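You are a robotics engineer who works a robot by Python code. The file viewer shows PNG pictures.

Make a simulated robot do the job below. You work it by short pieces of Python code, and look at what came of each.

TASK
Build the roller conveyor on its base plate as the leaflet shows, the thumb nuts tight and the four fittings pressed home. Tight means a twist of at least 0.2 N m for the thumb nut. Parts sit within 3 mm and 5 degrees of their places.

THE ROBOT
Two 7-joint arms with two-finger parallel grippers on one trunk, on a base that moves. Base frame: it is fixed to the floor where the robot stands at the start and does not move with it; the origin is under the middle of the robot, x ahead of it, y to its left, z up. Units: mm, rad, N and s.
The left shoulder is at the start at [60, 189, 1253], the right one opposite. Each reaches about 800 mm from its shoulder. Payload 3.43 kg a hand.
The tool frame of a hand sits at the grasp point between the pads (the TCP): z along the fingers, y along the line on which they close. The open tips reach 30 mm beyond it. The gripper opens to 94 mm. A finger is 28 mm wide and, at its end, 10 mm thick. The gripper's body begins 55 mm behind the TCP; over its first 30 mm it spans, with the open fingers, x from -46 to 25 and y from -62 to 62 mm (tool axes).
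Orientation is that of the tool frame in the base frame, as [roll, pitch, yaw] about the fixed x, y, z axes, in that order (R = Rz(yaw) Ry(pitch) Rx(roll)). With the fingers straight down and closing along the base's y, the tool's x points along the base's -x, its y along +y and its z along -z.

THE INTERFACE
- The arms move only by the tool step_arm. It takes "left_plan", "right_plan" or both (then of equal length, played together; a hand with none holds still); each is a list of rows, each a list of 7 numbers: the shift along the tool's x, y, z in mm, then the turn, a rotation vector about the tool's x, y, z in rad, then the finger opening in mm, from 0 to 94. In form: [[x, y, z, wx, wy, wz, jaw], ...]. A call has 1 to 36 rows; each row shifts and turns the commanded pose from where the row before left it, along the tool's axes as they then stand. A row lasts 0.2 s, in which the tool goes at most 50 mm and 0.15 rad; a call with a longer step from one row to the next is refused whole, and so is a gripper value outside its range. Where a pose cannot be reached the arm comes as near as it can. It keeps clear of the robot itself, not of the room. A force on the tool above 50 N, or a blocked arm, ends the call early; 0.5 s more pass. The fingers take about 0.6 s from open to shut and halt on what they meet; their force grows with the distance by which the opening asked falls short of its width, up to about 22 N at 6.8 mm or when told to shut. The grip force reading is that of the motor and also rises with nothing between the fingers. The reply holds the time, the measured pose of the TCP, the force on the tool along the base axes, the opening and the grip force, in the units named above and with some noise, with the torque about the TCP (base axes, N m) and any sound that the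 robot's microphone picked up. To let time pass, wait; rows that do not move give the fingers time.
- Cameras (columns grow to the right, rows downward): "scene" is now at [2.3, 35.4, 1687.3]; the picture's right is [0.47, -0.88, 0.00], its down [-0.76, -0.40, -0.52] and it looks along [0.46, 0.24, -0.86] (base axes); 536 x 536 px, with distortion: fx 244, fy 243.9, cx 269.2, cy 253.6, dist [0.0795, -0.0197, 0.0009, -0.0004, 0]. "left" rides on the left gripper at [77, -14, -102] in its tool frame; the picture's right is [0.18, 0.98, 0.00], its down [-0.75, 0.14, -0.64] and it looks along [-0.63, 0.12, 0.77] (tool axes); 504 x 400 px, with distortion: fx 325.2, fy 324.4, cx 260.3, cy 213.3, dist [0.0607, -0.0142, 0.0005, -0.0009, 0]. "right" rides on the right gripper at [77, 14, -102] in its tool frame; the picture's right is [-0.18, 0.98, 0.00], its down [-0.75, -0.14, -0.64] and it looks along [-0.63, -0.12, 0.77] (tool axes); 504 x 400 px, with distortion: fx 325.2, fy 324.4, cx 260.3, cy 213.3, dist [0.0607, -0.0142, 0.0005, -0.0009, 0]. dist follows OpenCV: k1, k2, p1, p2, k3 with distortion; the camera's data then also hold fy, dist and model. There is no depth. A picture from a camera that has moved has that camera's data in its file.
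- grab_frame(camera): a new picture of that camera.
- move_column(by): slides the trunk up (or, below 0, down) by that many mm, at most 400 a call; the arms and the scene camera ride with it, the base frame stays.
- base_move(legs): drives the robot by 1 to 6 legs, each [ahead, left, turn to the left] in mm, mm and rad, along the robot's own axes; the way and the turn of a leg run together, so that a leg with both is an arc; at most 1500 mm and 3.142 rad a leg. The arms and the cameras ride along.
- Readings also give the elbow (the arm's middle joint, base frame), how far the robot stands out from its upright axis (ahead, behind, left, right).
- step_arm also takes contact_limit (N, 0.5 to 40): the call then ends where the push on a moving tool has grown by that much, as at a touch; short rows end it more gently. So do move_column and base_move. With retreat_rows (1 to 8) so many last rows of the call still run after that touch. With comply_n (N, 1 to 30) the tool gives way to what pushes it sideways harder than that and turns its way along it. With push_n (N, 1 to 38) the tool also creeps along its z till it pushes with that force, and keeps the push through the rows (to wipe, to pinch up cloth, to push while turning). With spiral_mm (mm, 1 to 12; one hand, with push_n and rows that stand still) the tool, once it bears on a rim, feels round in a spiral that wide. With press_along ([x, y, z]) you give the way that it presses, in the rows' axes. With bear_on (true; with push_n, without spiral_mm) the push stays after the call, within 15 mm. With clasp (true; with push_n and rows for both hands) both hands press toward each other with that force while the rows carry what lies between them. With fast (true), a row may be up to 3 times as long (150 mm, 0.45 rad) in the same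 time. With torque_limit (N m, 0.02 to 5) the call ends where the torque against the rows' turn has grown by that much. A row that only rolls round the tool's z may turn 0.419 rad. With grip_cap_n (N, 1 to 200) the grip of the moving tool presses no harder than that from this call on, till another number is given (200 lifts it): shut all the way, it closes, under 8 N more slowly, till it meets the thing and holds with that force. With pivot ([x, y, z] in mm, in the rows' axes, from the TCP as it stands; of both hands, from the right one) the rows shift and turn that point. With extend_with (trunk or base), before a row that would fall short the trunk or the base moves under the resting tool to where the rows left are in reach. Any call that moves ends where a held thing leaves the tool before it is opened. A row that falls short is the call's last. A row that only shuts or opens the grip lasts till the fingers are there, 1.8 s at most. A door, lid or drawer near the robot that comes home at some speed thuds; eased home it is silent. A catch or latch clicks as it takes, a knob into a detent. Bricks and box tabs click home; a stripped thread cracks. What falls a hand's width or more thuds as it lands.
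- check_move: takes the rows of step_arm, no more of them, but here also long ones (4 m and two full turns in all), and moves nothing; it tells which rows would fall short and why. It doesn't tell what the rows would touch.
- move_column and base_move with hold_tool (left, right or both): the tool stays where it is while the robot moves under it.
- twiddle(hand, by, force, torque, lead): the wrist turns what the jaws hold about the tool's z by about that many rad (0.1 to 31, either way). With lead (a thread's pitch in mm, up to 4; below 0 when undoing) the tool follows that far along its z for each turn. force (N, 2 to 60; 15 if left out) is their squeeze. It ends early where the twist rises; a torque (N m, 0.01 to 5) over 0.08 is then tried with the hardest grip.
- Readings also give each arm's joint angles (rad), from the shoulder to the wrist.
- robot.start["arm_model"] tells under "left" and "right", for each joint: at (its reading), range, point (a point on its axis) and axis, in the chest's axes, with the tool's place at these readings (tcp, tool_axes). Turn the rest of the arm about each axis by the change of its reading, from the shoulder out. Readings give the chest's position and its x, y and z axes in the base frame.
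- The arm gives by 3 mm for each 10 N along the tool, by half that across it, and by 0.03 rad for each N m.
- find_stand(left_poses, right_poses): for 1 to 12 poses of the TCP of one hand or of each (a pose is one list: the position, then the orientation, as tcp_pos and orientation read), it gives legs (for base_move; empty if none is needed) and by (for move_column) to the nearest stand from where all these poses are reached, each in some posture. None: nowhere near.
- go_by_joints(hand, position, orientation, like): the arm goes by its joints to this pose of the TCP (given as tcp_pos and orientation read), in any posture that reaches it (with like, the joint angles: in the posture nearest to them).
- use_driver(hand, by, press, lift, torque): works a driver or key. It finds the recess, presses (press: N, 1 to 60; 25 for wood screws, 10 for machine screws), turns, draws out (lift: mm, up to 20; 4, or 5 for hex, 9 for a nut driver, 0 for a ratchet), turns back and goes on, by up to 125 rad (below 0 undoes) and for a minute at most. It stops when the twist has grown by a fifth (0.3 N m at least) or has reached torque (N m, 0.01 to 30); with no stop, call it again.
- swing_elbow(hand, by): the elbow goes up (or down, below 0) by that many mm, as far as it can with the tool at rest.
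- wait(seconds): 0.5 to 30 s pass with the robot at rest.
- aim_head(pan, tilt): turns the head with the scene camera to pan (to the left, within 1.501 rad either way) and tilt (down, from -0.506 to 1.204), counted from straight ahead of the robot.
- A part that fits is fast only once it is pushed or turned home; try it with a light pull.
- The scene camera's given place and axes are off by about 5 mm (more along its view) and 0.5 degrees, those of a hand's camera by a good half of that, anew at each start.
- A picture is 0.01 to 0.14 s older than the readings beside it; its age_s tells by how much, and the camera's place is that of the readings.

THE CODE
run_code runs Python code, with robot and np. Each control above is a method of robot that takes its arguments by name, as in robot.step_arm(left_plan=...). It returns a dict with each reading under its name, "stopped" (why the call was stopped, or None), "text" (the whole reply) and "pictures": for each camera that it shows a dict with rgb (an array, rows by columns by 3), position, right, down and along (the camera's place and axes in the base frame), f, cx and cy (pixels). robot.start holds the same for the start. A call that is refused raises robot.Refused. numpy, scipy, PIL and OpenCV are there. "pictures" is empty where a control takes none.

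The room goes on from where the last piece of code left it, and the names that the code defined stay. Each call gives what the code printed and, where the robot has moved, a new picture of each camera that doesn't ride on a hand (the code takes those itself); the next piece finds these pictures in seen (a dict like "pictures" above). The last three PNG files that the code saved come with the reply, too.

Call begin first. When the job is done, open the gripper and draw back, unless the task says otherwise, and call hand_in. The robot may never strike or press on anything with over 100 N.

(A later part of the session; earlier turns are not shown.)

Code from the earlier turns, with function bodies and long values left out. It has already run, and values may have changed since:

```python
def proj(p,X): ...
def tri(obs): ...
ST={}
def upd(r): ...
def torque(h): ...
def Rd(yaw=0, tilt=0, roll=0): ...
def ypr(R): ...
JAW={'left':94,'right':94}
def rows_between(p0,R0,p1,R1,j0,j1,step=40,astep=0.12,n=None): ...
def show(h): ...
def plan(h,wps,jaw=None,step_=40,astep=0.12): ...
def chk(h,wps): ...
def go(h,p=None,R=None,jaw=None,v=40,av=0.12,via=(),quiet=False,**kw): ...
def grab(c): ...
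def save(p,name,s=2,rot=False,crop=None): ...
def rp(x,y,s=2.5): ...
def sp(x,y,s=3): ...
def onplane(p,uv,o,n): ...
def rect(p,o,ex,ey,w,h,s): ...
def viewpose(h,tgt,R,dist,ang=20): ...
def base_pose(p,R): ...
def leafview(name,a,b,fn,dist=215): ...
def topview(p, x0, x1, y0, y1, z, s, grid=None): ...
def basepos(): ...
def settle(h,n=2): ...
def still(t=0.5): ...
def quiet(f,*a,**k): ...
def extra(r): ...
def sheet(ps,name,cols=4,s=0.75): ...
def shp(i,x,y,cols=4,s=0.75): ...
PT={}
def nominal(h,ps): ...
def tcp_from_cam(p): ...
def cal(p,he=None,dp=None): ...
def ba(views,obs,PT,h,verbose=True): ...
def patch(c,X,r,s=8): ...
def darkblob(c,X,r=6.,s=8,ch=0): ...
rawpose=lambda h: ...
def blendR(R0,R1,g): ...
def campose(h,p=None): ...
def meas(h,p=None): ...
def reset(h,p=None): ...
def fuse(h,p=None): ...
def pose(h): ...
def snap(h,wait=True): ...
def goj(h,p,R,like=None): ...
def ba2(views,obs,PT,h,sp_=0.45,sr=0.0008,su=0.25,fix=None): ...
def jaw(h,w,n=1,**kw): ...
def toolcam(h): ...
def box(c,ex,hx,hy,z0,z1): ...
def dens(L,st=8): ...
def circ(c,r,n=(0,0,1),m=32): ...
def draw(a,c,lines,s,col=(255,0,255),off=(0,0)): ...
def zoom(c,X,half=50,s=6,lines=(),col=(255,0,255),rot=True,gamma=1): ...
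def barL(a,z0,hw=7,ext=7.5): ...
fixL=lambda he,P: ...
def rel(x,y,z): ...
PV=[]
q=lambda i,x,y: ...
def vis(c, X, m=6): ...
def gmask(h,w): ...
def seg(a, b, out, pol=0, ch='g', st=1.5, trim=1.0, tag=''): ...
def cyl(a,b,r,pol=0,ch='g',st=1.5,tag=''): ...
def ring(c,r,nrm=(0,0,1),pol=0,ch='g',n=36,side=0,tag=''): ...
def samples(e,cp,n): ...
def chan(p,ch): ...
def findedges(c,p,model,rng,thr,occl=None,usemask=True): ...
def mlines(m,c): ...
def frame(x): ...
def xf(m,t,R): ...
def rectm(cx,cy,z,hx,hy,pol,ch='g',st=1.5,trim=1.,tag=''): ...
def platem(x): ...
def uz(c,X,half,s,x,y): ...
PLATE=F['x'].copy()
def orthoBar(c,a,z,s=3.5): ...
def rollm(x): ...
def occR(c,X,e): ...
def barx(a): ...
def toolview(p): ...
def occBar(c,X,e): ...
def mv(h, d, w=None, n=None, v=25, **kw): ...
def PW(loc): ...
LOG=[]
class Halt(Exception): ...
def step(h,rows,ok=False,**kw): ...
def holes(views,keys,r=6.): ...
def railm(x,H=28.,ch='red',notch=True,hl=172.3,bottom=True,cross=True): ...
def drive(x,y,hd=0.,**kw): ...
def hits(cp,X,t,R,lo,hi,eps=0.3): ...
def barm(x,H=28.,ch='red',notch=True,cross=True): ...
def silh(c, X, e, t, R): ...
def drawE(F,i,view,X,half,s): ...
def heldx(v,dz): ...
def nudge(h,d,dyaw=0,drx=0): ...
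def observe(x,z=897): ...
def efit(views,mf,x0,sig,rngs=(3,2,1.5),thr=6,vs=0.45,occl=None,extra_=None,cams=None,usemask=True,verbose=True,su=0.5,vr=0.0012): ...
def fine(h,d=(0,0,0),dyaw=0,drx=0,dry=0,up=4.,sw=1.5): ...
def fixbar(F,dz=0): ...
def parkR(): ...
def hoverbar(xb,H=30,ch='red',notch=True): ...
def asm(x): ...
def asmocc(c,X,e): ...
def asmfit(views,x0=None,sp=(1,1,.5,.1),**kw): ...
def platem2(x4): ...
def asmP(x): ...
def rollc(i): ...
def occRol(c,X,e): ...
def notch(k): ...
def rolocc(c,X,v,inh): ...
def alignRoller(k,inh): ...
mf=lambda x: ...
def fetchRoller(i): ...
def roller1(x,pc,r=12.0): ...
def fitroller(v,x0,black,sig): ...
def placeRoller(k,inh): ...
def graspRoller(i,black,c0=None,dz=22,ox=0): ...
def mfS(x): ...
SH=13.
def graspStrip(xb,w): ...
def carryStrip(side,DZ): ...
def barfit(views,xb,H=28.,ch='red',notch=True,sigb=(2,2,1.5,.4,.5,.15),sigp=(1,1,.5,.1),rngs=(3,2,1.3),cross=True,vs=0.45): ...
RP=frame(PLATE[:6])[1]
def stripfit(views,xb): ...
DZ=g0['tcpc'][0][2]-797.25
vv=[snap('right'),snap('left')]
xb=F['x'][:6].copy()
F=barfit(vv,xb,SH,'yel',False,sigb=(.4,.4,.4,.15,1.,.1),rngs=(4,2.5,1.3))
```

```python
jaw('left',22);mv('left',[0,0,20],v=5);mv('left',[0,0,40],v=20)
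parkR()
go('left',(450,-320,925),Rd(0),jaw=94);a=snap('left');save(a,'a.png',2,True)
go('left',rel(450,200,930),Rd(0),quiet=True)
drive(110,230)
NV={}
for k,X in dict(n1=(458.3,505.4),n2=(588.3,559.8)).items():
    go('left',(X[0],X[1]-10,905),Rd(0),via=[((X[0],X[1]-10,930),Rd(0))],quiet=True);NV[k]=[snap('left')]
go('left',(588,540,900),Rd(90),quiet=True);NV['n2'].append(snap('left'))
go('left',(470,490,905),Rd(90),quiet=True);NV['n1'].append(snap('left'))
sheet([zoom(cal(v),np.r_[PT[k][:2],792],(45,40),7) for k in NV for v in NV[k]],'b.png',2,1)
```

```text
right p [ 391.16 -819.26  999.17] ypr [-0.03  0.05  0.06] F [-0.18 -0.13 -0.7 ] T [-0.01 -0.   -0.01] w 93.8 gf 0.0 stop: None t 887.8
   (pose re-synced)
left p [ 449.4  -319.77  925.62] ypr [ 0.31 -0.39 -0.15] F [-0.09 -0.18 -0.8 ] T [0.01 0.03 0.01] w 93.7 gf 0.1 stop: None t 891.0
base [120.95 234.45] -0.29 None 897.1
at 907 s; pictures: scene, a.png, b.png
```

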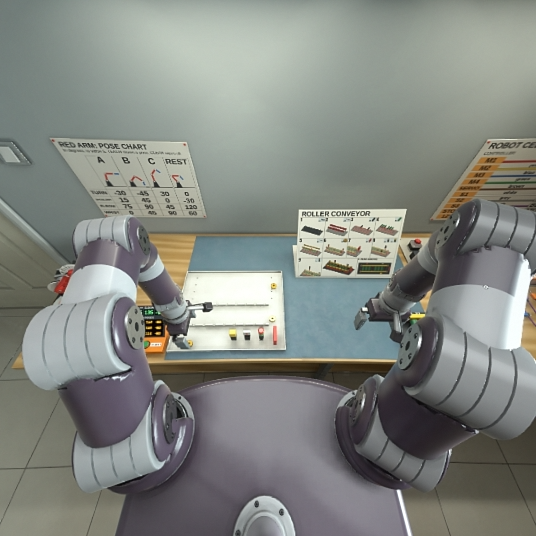

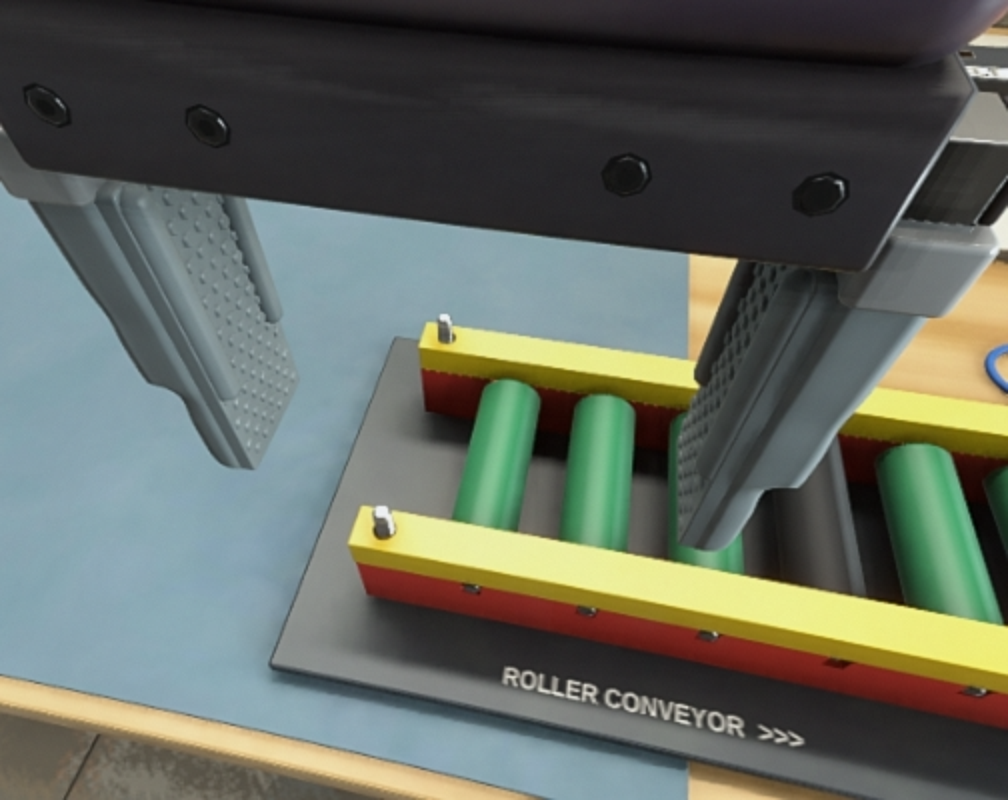

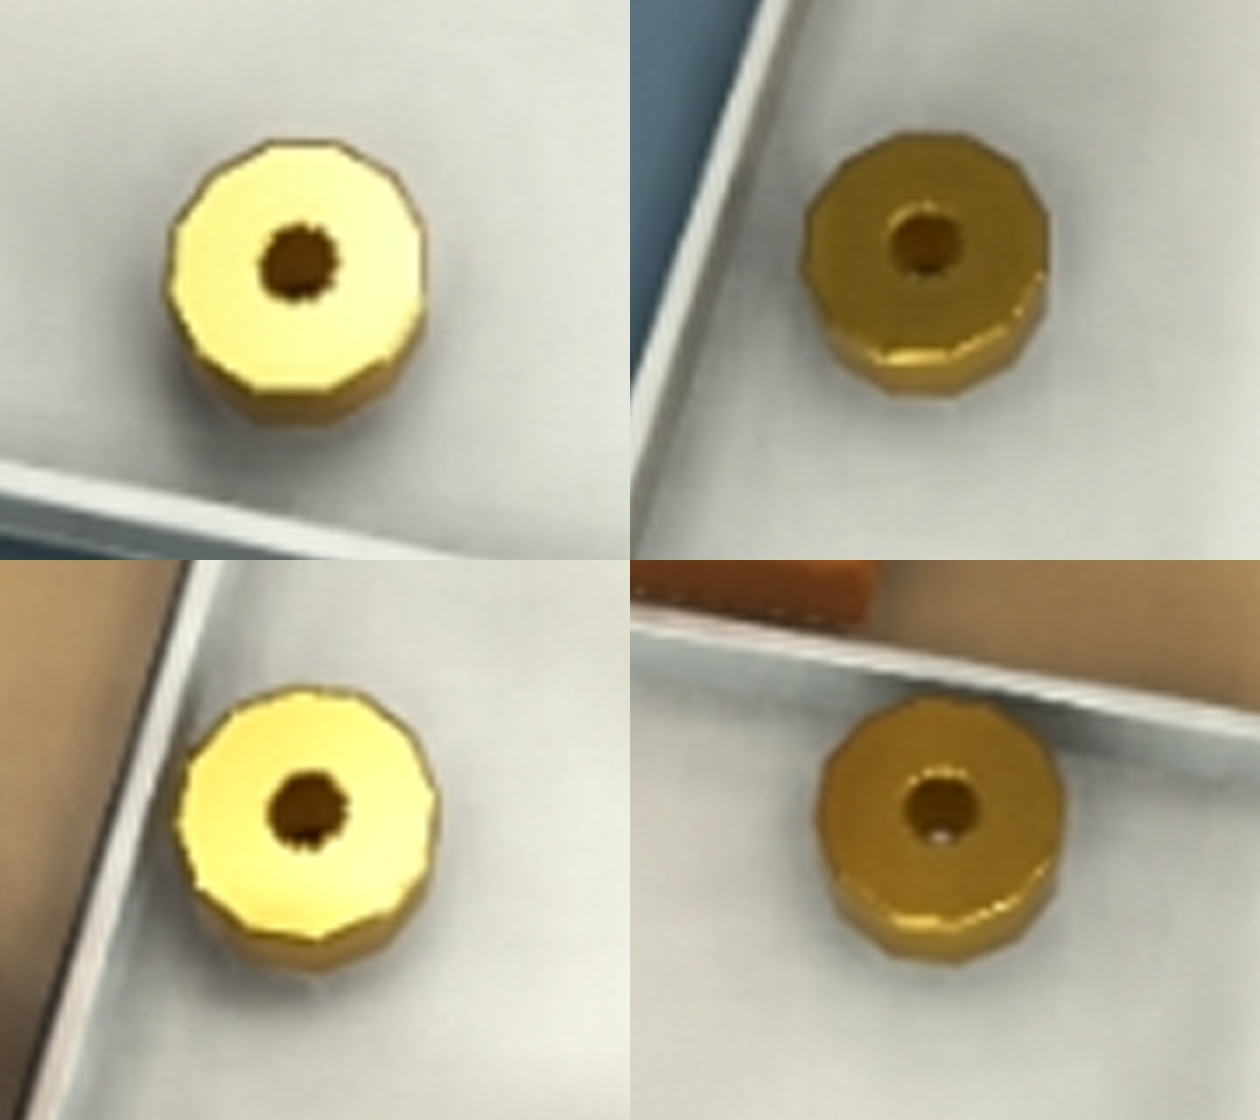

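```python
def nutm(x,r=11.9,h=11.,ch=('yel',1),hole=True):
    c=np.array(x[:3],float)
    m=[ring(c-[0,0,.6],r,pol=ch[1],ch=ch[0],n=48,side=-1,tag=('top',)),ring(c-[0,0,h-.6],r,pol=ch[1],ch=ch[0],n=48,side=1,tag=('bot',))]
    if hole: m.append(ring(c,3.45,pol=-1,ch='r',n=24,tag=('hole',)))
    return m
NUT={}
for k in NV:
    mf=lambda x:nutm(x,x[3],x[4])
    X=tri([(cal(v),proj(cal(v),darkblob(cal(v),np.r_[PT[k][:2],796.5],8)[0])) for v in NV[k]])[0] if 0 else np.r_[PT[k][:2],796.5]
    F=efit(NV[k],mf,np.r_[X,11.9,11],[3,3,2,1,3],rngs=(5,3,2,1.5),thr=4);F['mf']=mf;NUT[k]=F['x'][:3]
    sheet([drawE(F,i,None,F['x'][:3],(40,35),7) for i in range(2)],k+'.png',2,1)
c=cal(NV['n2'][1]);save(topview(c,560,620,530,590,793.5,10,10),'a.png',1)
```

```text
fit [457.27 505.75 797.22  12.1    8.61] sd [0.36 0.43 0.95 0.09 0.45] n [71, 72] mad 0.207 inl 0.85
fit [588.64 559.85 797.74  12.07   8.74] sd [0.37 0.45 0.98 0.09 0.45] n [72, 72] mad 0.203 inl 0.84
at 907 s; pictures: n1.png, n2.png, a.png
```

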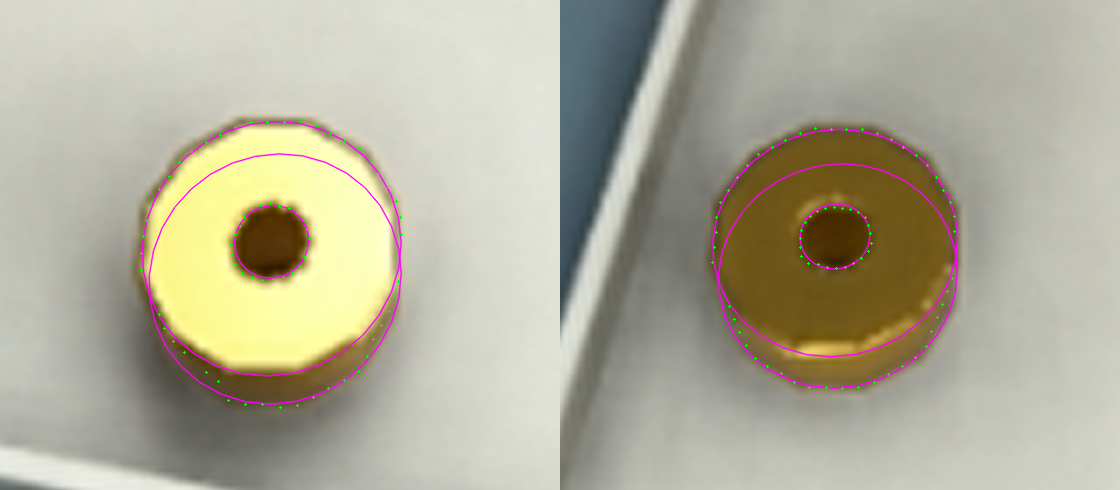

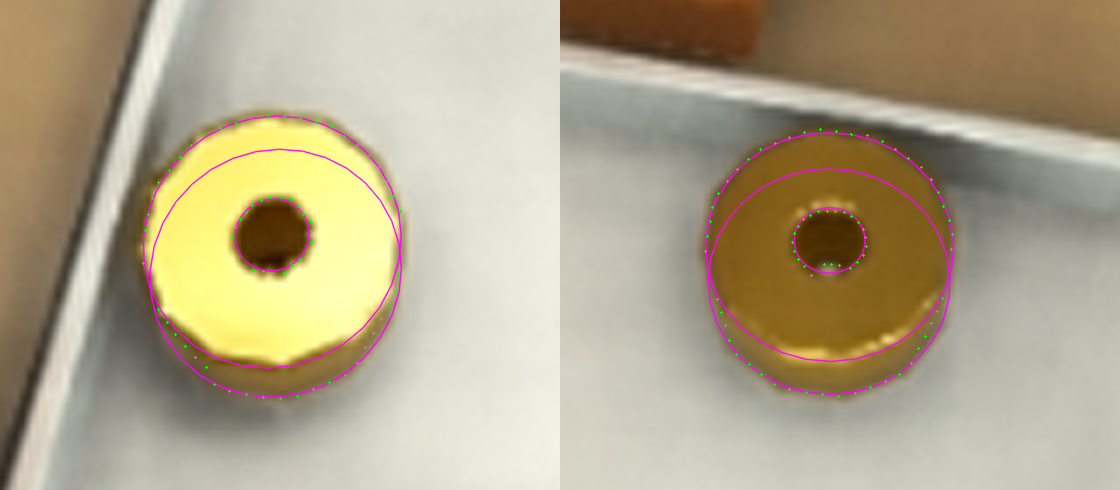

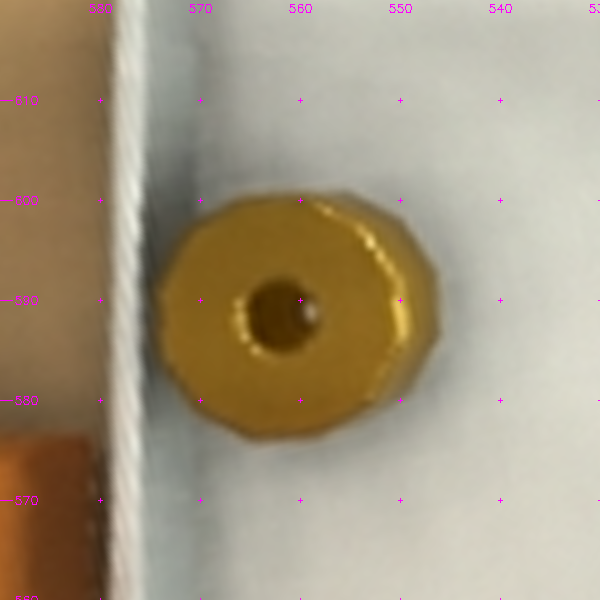

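```python
NZ=797.3
def fitnut(v,X,sig,hole=False,rngs=(5,3,2,1.5)):
    mf=lambda x:nutm(x,12.1,8.7,hole=hole)
    F=efit([v],mf,X,sig,vs=0,rngs=rngs,thr=4);F['mf']=mf;return F
def graspNut(X,yaw,w=36,dz=20.5):
    X=np.r_[X[:2],NZ]
    go('left',X+[0,0,40],Rd(yaw),jaw=w,via=[(X+[0,0,110],Rd(yaw))],v=25)
    for it in range(2):
        v=snap('left');F=fitnut(v,X,[3,3,.1],True);d=F['x'][:3]-v['tcpc'][0];print('nut - tcp',d);assert np.abs(d[:2]).max()<4
        mv('left',[d[0],d[1],d[2]+34 if it==0 else -2]);X=F['x'].copy();X[2]=NZ
    im=drawE(F,0,None,X,(60,60),4)
    r=mv('left',[0,0,d[2]+2+dz],v=2.5,contact_limit=3)
    if r['stopped']: show('left');raise Halt('touch')
    jaw('left',0);still();show('left');assert 21<ST['left_gripper_width']<26
    z0=pose('left')[0][2]
    mv('left',[0,0,8],v=3);mv('left',[0,0,22],v=8);v=snap('left');show('left')
    t,R=v['tcpc'];F2=fitnut(v,t+R@[0,0,z0-NZ],[2,.3,.25],True,(3,2,1.5));inh=R.T@(F2['x']-t);print('in hand',inh)
    return inh,[im,drawE(F2,0,None,F2['x'],(60,60),4)]
inh,ims=graspNut(NUT['n1'],0);sheet(ims,'a.png',2,1.3)
```

```text
left p [457.17 506.15 837.88] ypr [-0.06 -0.01  0.02] F [ 0.3 -0.5  0.2] T [-0.03  0.03  0.05] w 35.7 gf 0.0 stop: None t 910.6
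fit [457.68 505.54 797.33] sd [0.09 0.07 0.1 ] n [71] mad 0.372 inl 0.82
nut - tcp [  0.43  -0.55 -40.63]
fit [457.22 506.03 797.32] sd [0.09 0.07 0.1 ] n [72] mad 0.336 inl 0.75
nut - tcp [ -0.42   0.49 -33.44]
left p [457.13 505.93 817.77] ypr [-0.03  0.01 -0.1 ] F [ 0.21 -0.45 -0.2 ] T [-0.01 -0.   -0.02] w 23.5 gf 22.4 stop: None t 915.1
left p [457.14 505.95 847.99] ypr [ 0.01 -0.01 -0.1 ] F [-0.21  0.68  0.5 ] T [-0.04 -0.   -0.02] w 23.5 gf 21.8 stop: None t 917.5
fit [457.65 505.7  827.89] sd [0.16 0.1  0.23] n [49] mad 0.276 inl 0.8
in hand [-0.4  -0.16 20.42]
at 918 s; pictures: scene, a.png
```

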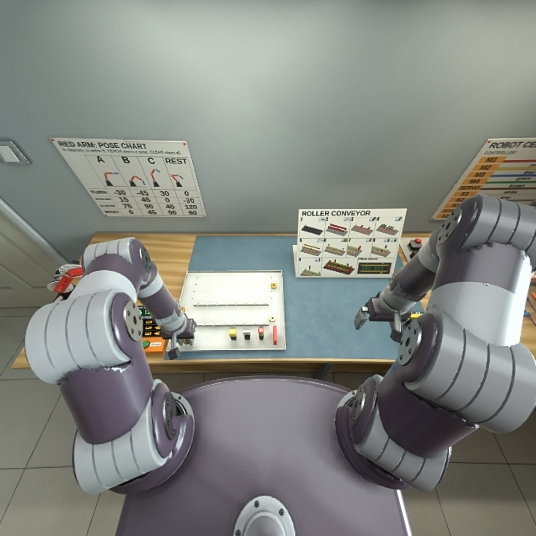

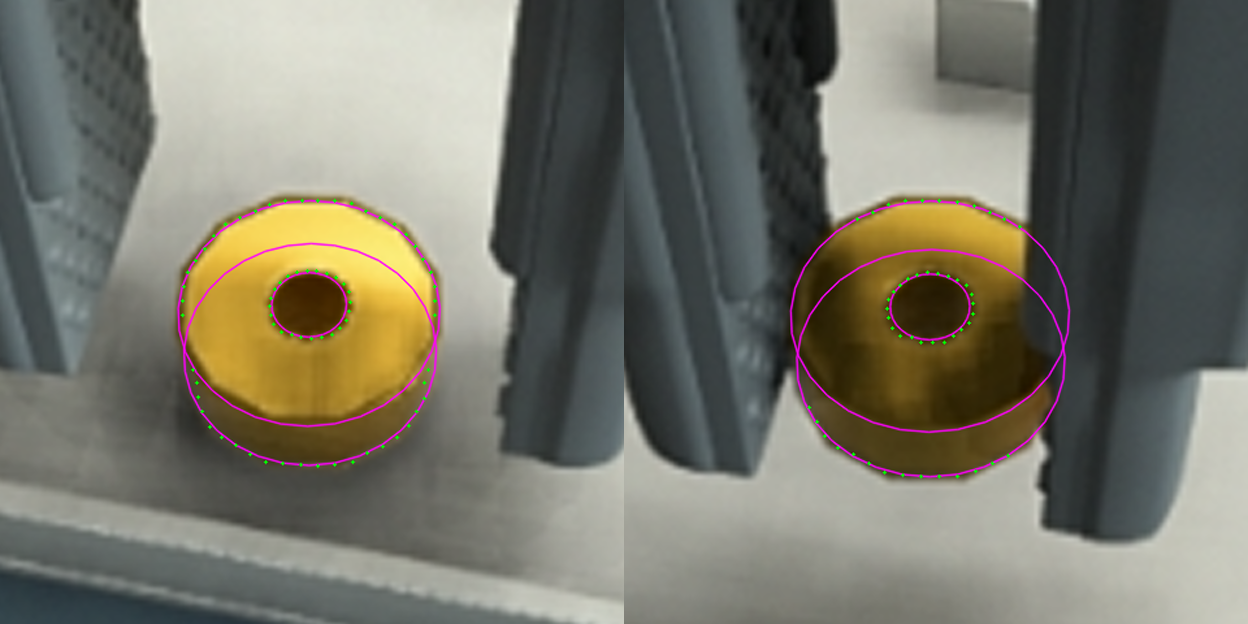

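```python
def platem3(x4,ends=None):
    x=PLATE.copy();x[:4]=x4;t,R=frame(x[:6]);m=[e for e in platem2(x4) if e is not None and e['tag'] in('k','e','ef','t')]
    p1,p2=PEND if ends is None else ends
    m+=xf([seg((-75,p1,0),(75,p1,0),(0,1,0),-1,st=4,tag='el'),seg((-75,-p2,0),(75,-p2,0),(0,-1,0),-1,st=4,tag='er')],t,R)
    return m+xf([cyl((a*42,b*162.3,45.5),(a*42,b*162.3,54),3.0,0,st=1,tag='s') for a in(1,-1) for b in(1,-1)],t,R)
def occP(c,X,e,boxes):
    g=e['tag'];tp=PLATE[:3];cp=c['position'];ok=np.ones(len(X),bool)
    for b in boxes: ok&=~hits(cp,X,*b)
    if g=='e': ok&=cp[0]<tp[0]+76
    if g=='ef': ok&=cp[0]>tp[0]-76
    if g=='el': ok&=cp[1]<tp[1]+195
    if g=='er': ok&=cp[1]>tp[1]-195
    return ok
PEND=[197,197]
F=efit(PV,lambda x:platem3(x[:4],x[4:6]),np.r_[PLATE[:4],197,197],[1,1,.3,.1,2,2],occl=lambda c,X,e:occP(c,X,e,[]),rngs=(3,2,1.3));PEND=list(F['x'][4:6])
BOXES=[(PW((s*42,0,0)),RP,(-9,-174,0),(9,174,44.5)) for s in(1,-1)]+[(PW((0,0,0)),RP,(-36,-147,8),(36,147,36))]
def studW(k,x4=None):
    x=PLATE.copy()
    if x4 is not None: x[:4]=x4
    t,R=frame(x[:6]);a,b=dict(FL=(-1,1),FR=(-1,-1),BL=(1,1),BR=(1,-1))[k];return t+R@[a*42,b*162.3,55.9]
def carrySmall(k_y,yaw=0,z=850,zt=900):
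    p=pose('left')[0];b=basepos()
    go('left',(b[0]+470,b[1]+235,z),Rd(yaw),v=10,via=[((b[0]+470,p[1],z),Rd(yaw))],quiet=True)
    drive(60,-405)
    p=pose('left')[0];go('left',(500,p[1],zt),Rd(yaw),v=12,quiet=True)
    if k_y<-440: drive(60,-500)
go('right',rel(280,-440,1000),Rd(0),quiet=True)
carrySmall(-615)
S=studW('FR');go('left',S+[inh[0],-inh[1],inh[2]+13+24],RP@Rd(0),via=[((S[0],S[1],903),RP@Rd(0))],v=15)
def alignNut(k,inh,verbose=True):
    v=snap('left');t,R=v['tcpc'];nb=(t+R@inh,R,(-14,-14,-1),(14,14,14))
    mf=lambda x:platem3(x)
    F=efit([v],mf,PLATE[:4],[1.2,1.2,.5,.12],vs=0,occl=lambda c,X,e:occP(c,X,e,BOXES+[nb]),rngs=(3,2,1.3),verbose=verbose);F['mf']=mf
    e=studW(k,F['x'])-(t+R@(inh+[0,0,13]));print('stud - nut bottom',e);return e,F
e,F=alignNut('FR',inh);save(drawE(F,0,None,(252,140),(240,135),3),'a.png',1)
```

```text
fit [ 497.15 -452.5   788.9     0.08  197.96  197.47] sd [0.16 0.15 0.14 0.02 0.08 0.06] n [168, 131, 138, 137, 250, 318, 199, 290, 316] mad 0.194 inl 0.86
base [  57.14 -405.5 ] -0.06 None 927.3
base [  57.12 -492.19] -0.06 None 930.9
left p [ 455.85 -614.31  901.99] ypr [0.02 0.03 0.3 ] F [-1.18  1.41 -0.6 ] T [0.05 0.01 0.02] w 23.5 gf 22.1 stop: None t 936.3
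fit [ 497.65 -452.23  789.23    0.13] sd [0.19 0.08 0.22 0.07] n [105] mad 0.298 inl 0.76
stud - nut bottom [ -0.35  -0.79 -24.58]
at 937 s; pictures: scene, a.png
```

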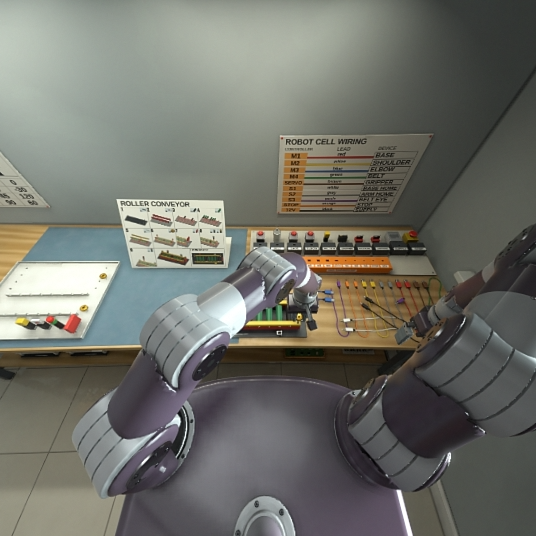

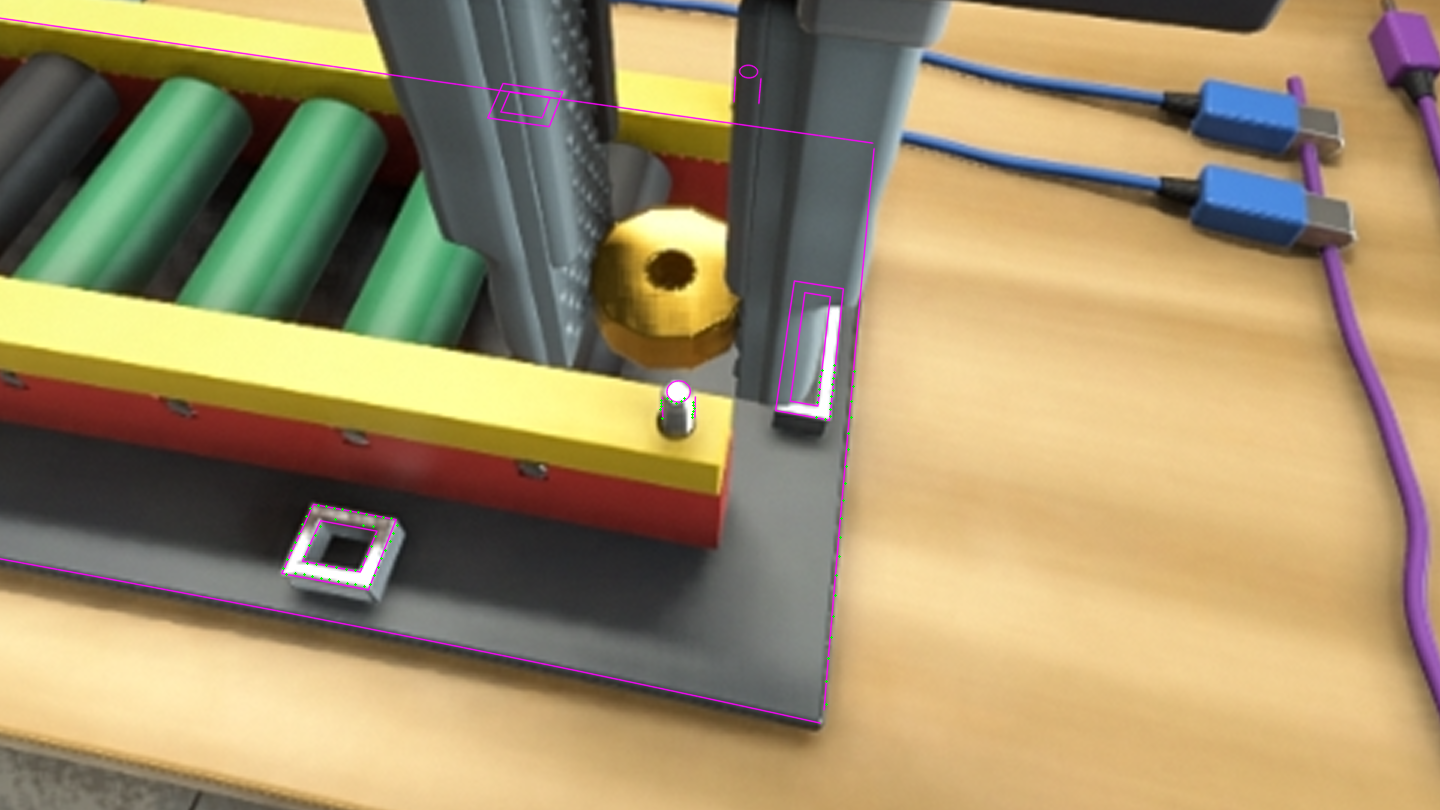

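```python
mv('left',[e[0],e[1],e[2]+4],v=6);e,F=alignNut('FR',inh)
sv=((445,-725,862),Rd(90,35))
print(chk('right',[((440,-800,960),Rd(90,0)),((445,-760,900),Rd(90,35)),sv]))
go('right',*sv,via=[((440,-800,960),Rd(90,0)),((445,-760,900),Rd(90,35))],v=25);print(ST['right_joint angles'])
o=snap('right');co=cal(o);S=studW('FR');t,R=pose('left')
L=[circ(t+R@inh,12),circ(t+R@(inh+[0,0,9]),12),circ(S,2.1)]
sheet([zoom(co,S+[0,0,5],(50,40),7),zoom(co,S+[0,0,5],(50,40),7,L)],'a.png',2,1)
```

```text
fit [ 497.11 -452.84  789.61    0.11] sd [0.2  0.11 0.2  0.09] n [73] mad 0.25 inl 0.77
stud - nut bottom [ 0.57 -1.29 -3.71]
every row is in reach
right p [ 444.83 -725.64  862.39] ypr [89.82 35.11 -0.09] F [0.1 0.4 0.7] T [-0.02 -0.01 -0.04] w 93.8 gf 0.0 stop: None t 943.6
[0.459, 0.885, 0.85, 1.22, 0.915, 0.712, -2.885]
at 944 s; pictures: scene, a.png
```

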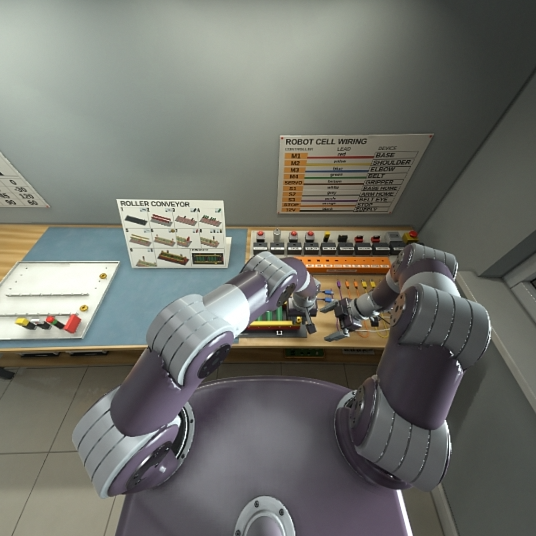

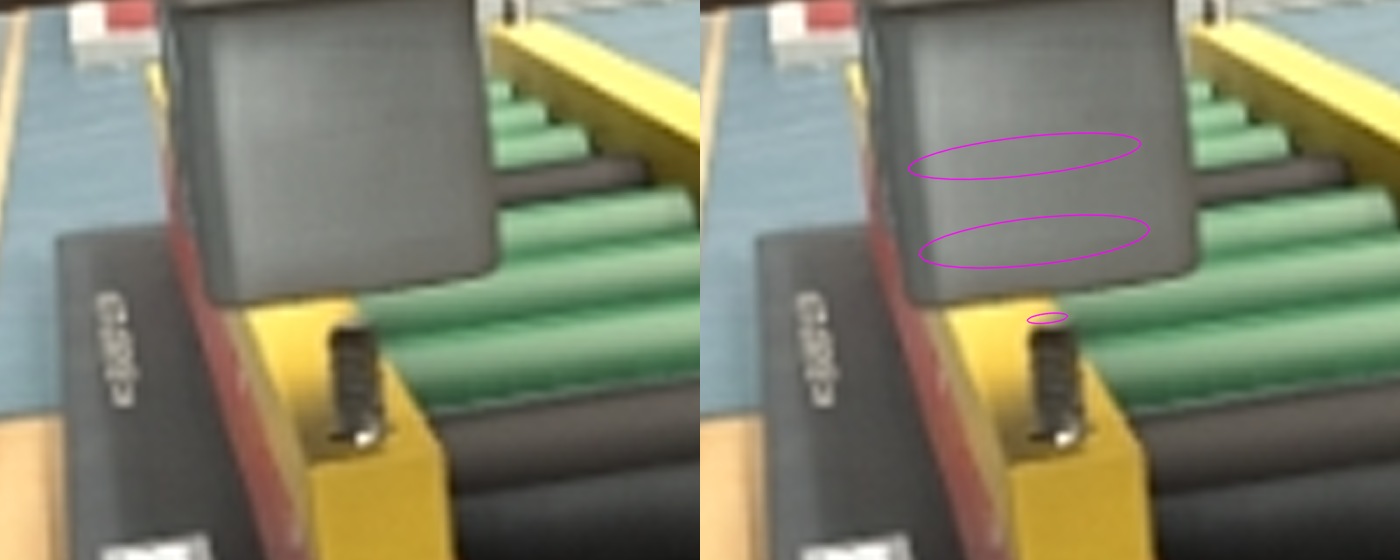

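```python
p,R=pose('left');R1=RP@Rd(-90);p1=p+R@inh-R1@inh+[0.3,-0.7,0]
go('left',p1,R1,via=[(p+[0,0,3],Rd(-45))])
o=snap('right');co=cal(o);e,F=alignNut('FR',inh);t,R=pose('left')
L=[circ(t+R@inh,12),circ(t+R@(inh+[0,0,9]),12),circ(S,2.1)]
sheet([zoom(co,S+[0,0,5],(50,40),7),zoom(co,S+[0,0,5],(50,40),7,L)],'a.png',2,1);save(drawE(F,0,None,(252,140),(240,135),3),'b.png',1)
```

```text
left p [ 455.38 -615.11  881.21] ypr [-89.72  -0.28   0.08] F [0.   0.22 0.  ] T [0.01 0.02 0.05] w 23.5 gf 22.0 stop: None t 947.2
fit [ 496.55 -452.05  789.38    0.2 ] sd [0.26 0.13 0.18 0.09] n [70] mad 0.224 inl 0.81
stud - nut bottom [-0.12  0.55 -3.49]
at 948 s; pictures: scene, a.png, b.png
```

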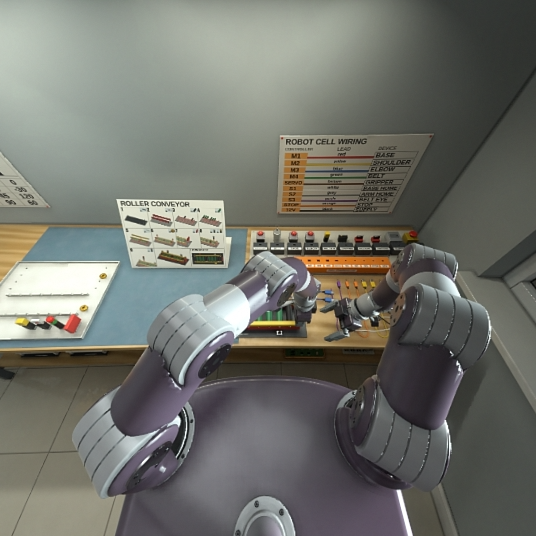

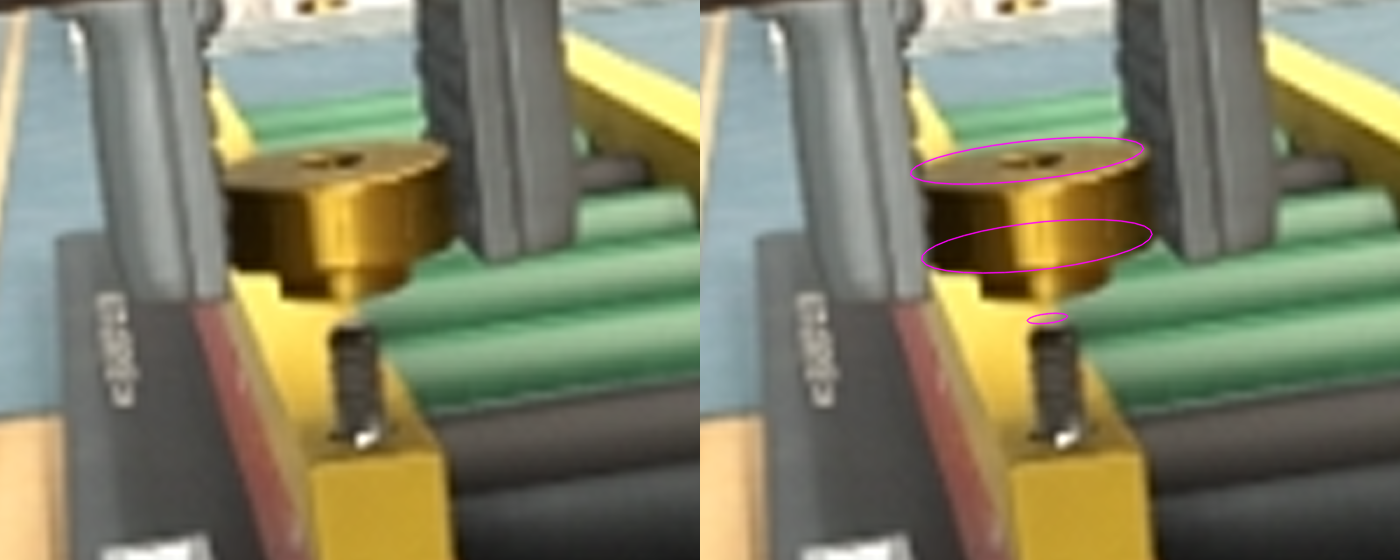

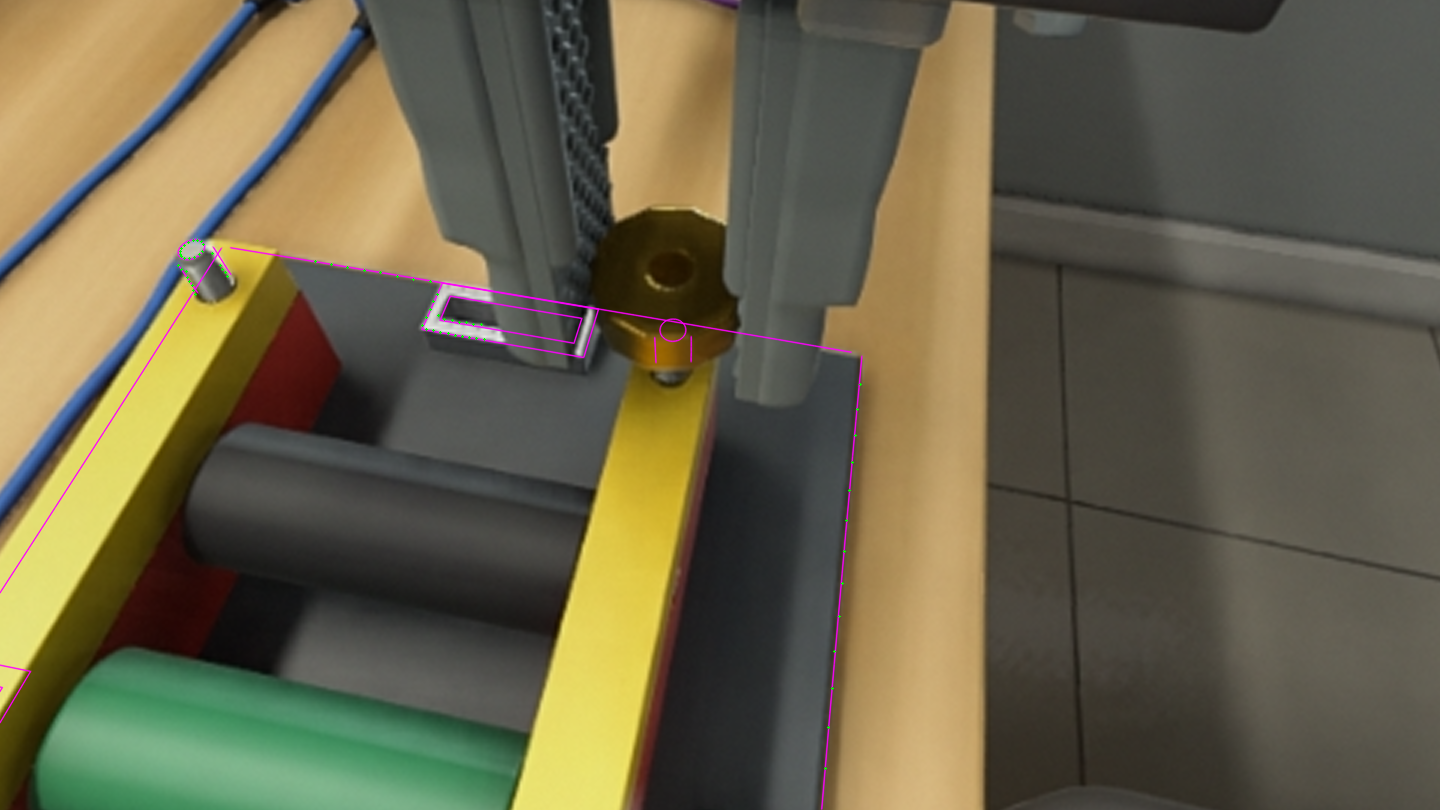

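```python
go('right',(440,-830,930),Rd(90,30),v=25)
z0=pose('left')[0][2]
r=mv('left',[0,0.1,-10],v=0.8,contact_limit=3);still();show('left');print(ST['left_mean force'],'sank',z0-pose('left')[0][2]);print(ST['left_joint angles'])
o=snap('right');co=cal(o);save(zoom(co,S+[0,0,5],(35,30),10),'a.png',1)
```

```text
right p [ 439.75 -830.07  930.04] ypr [90.12 29.94  0.02] F [ 0.35 -0.19  0.5 ] T [ 0.01  0.   -0.03] w 93.8 gf 0.2 stop: None t 949.7
left p [ 455.56 -614.78  871.06] ypr [-89.6   -0.27   0.07] F [-0.67  0.01 -0.5 ] T [0.01 0.02 0.01] w 23.5 gf 22.1 stop: None t 953.2
[-0.15, 0.58, -0.22] sank 10.151814260346555
[-0.747, 0.997, 0.616, 1.018, -0.007, 0.511, -0.81]
at 954 s; pictures: scene, a.png
```

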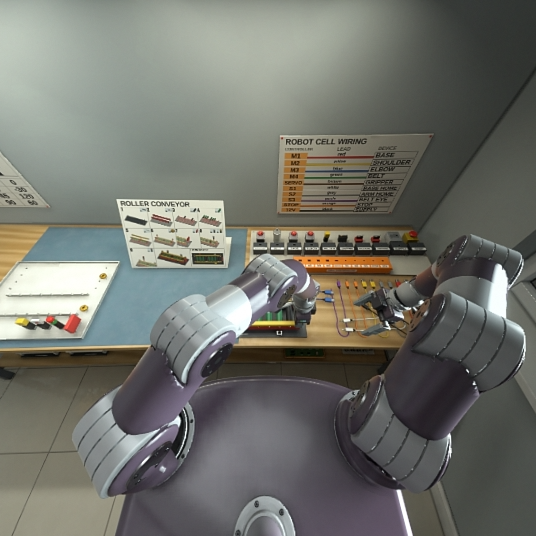

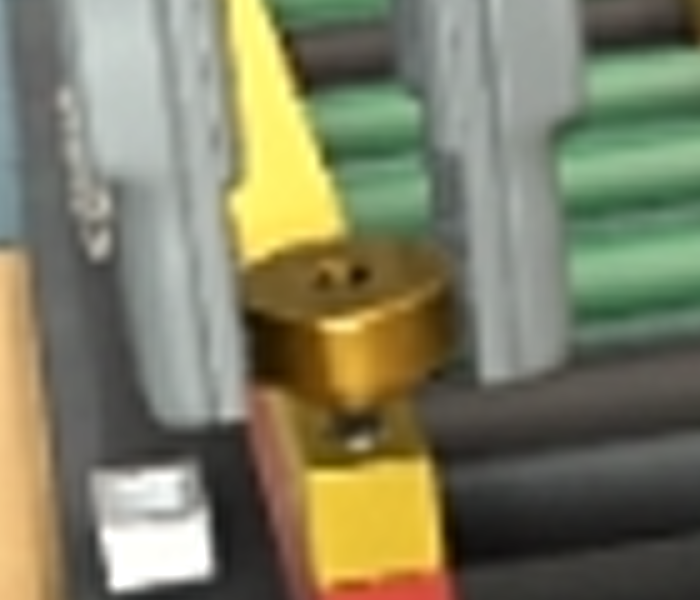

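```python
r=mv('left',[0,0,-5.5],v=0.5,contact_limit=3);still();show('left');print(ST['left_mean force'],'sank',z0-pose('left')[0][2])
e,F=alignNut('FR',inh)
o=snap('right');co=cal(o);save(zoom(co,S+[0,0,0],(35,30),10),'a.png',1)
```

```text
>> stopped in row 5 (left hand): the force on the tool changed by as much as was asked; the commanded pose now lies on the row's line, as far along as the tool got
left p [ 455.98 -614.56  868.92] ypr [-89.49  -0.22   0.16] F [0.79 1.5  0.4 ] T [ 0.03  0.02 -0.02] w 23.5 gf 22.4 stop: None t 955.7
[0.11, 1.23, -0.12] sank 12.2886925324716
fit [ 497.05 -451.95  789.13    0.23] sd [0.24 0.13 0.17 0.09] n [57] mad 0.205 inl 0.79
stud - nut bottom [-0.2   0.04  8.51]
at 957 s; pictures: scene, a.png
```

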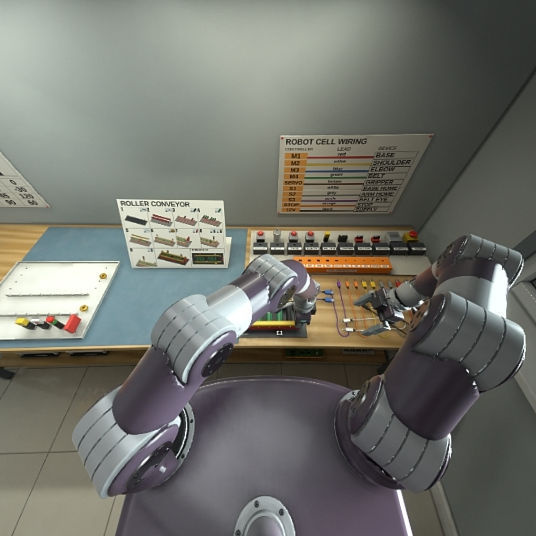

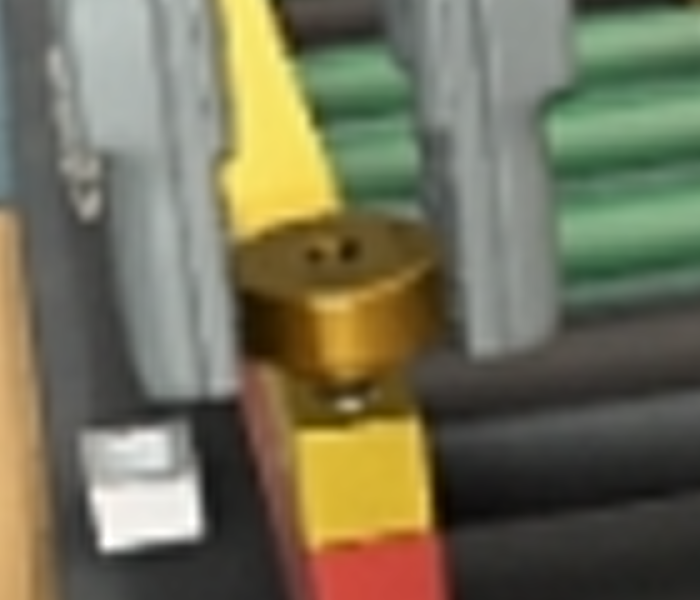

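```python
def turn(a,n=None,**kw):
    n=n or int(np.ceil(abs(a)/0.25));r=step('left',[[0,0,0,0,0,a/n,0]]*n,**kw);still();show('left');print(ST['left_mean force'],ST['left_joint angles']);return r
print([ (k,v) for k,v in ST.items() if 'allow' in k])
r=turn(-2.6,push_n=2.5,torque_limit=0.15)
r=turn(4.4,push_n=2.5,torque_limit=0.15)
```

```text
[("right joints allow a turn about the tool's z of", [5.76, -0.349]), ("left joints allow a turn about the tool's z of", [2.094, -3.84])]
  >> stopped in row 2 (left hand): the torque grew by the amount asked; the commanded pose is now the measured one
left p [ 456.16 -616.37  868.59] ypr [-82.6   -0.36   0.31] F [ 0.2  -3.05 -0.3 ] T [-0.04 -0.07 -0.02] w 24.1 gf 21.9 stop: None t 958.1
[1.74, -2.32, -0.68] [-0.75, 1.004, 0.611, 1.014, -0.019, 0.51, -0.675]
  >> left hand out of reach, approached as far as the arm can: row 10 (row 10: joint 7 at its end (1 is at the shoulder); short by 0.0 mm and 0.105 rad)
left p [ 454.04 -614.53  868.44] ypr [143.16   0.18  -0.67] F [-0.83  3.15  2.8 ] T [-0.02  0.13 -0.01] w 24.1 gf 22.0 stop: None t 960.6
Traceback (most recent call last):
  File "code111", line 6, in <module>
    r=turn(4.4,push_n=2.5,torque_limit=0.15)
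  File "code111", line 3, in turn
    n=n or int(np.ceil(abs(a)/0.25));r=step('left',[[0,0,0,0,0,a/n,0]]*n,**kw);still();show('left');print(ST['left_mean force'],ST['left_joint angles']);return r
                                       ~~~~^^^^^^^^^^^^^^^^^^^^^^^^^^^^^^^^^^^
  File "code44", line 11, in step
    if 'out of reach' in r['text'] and not ok: show(h);raise Halt('reach')
                                                       ^^^^^^^^^^^^^^^^^^^
Halt: reach
at 961 s; pictures: scene
```

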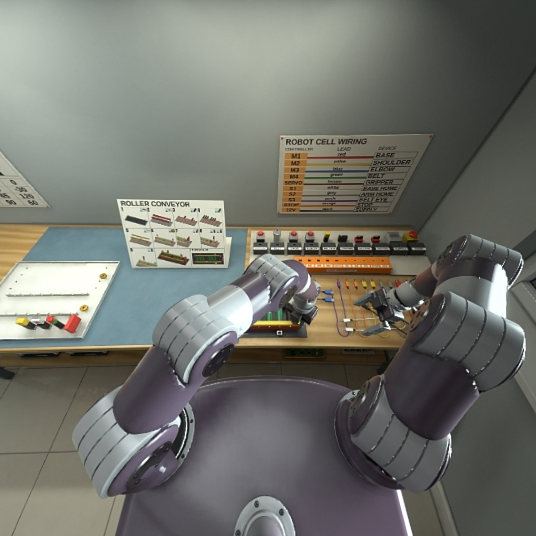

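```python
jaw('left',34);reset('left');p,R=pose('left');S=studW('FR')
go('left',(S[0],S[1],p[2]+0.5),RP@Rd(-60),via=[(p+[0,0,.5],RP@Rd(-140))])
v=snap('left');t,R=v['tcpc'];e,F=alignNut('FR',np.array([0,0,20.4]))
F2=fitnut(v,t+R@[0,0,21],[2,2,.5],True,(4,2,1.5));print('nut in tool',R.T@(F2['x']-t))
o=snap('right');co=cal(o);sheet([drawE(F2,0,None,F2['x'],(50,50),6),zoom(co,S,(30,30),10)],'a.png',2,1)
```

```text
(pose re-synced)
left p [ 456.5  -615.49  869.11] ypr [-59.32  -0.19  -0.03] F [-0.03  0.58 -0.7 ] T [-0.04 -0.01 -0.01] w 33.8 gf 0.1 stop: None t 966.7
fit [ 497.83 -452.04  788.54    0.16] sd [0.25 0.16 0.44 0.12] n [13] mad 0.162 inl 0.85
stud - nut bottom [-0.17  0.49  7.77]
fit [ 455.84 -614.69  848.06] sd [0.2  0.21 0.39] n [61] mad 0.436 inl 0.67
nut in tool [ 0.87 -0.21 20.99]
at 968 s; pictures: scene, a.png
```

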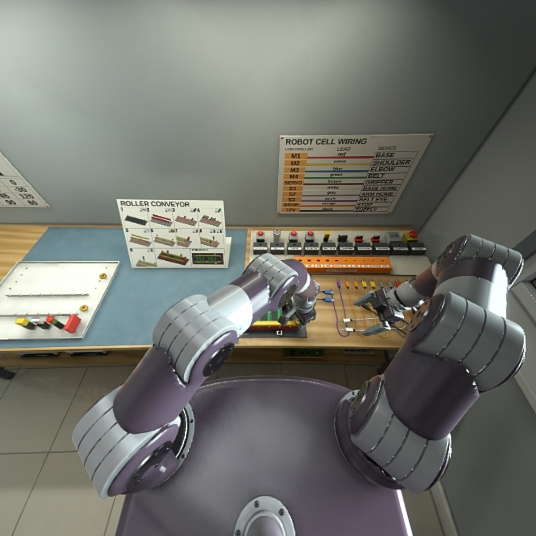

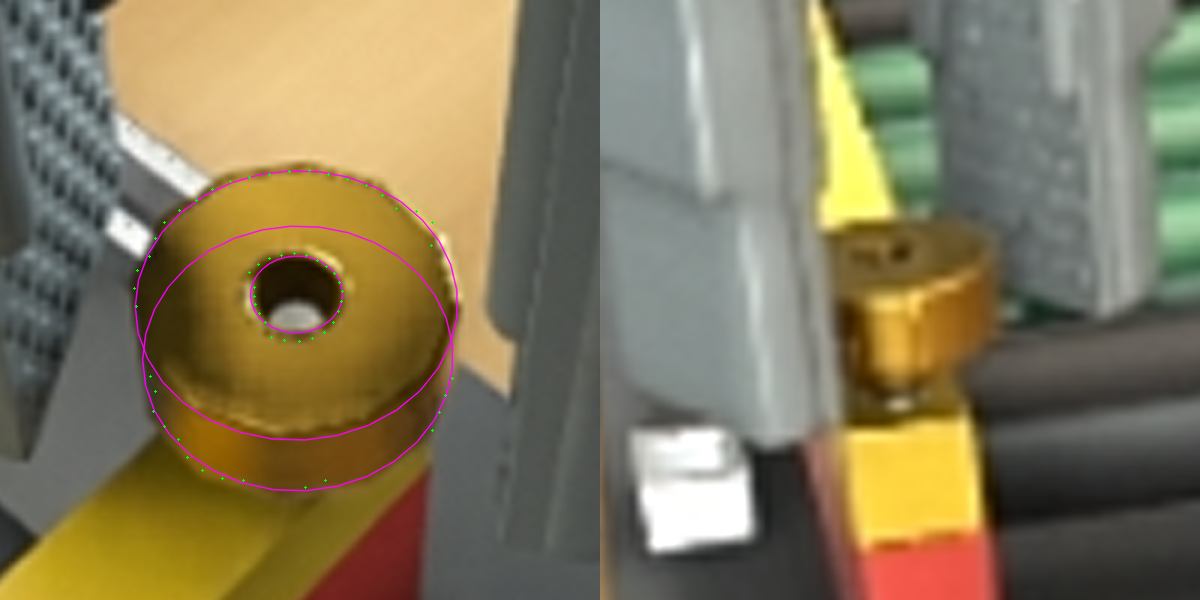

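```python
step('left',[[0.7,-0.2,0.8,0,0,0,34]])
def twid(by,**kw):
    r=upd(robot.twiddle(hand='left',by=by,**kw));extra(r);LOG.append((by,kw,r['text']));JAW['left']=ST['left_gripper_width'];still();reset('left');show('left');print(ST['left_joint angles']);return r
r=twid(12,force=15,torque=0.3,lead=1.0)
v=snap('left');t,R=v['tcpc'];F2=fitnut(v,t+R@[0,0,20.3],[2,2,.5],True,(4,2,1.5));print('nut in tool',R.T@(F2['x']-t))
o=snap('right');co=cal(o);sheet([drawE(F2,0,None,F2['x'],(50,50),6),zoom(co,S,(30,30),10)],'a.png',2,1)
```

```text
>> fingers rolled: 12.008 | strokes: 6
left p [ 456.28 -614.83  867.21] ypr [-27.15   0.3   -0.42] F [-0.68 -0.21  0.5 ] T [-0.    0.01  0.  ] w 35.9 gf 0.1 stop: None t 1011.2
[-0.742, 1.044, 0.529, 1.087, 0.012, 0.473, 0.255]
fit [ 455.67 -614.92  847.27] sd [0.28 0.1  0.38] n [63] mad 0.408 inl 0.71
nut in tool [ 0.61 -0.21 19.94]
at 1012 s; pictures: scene, a.png
```

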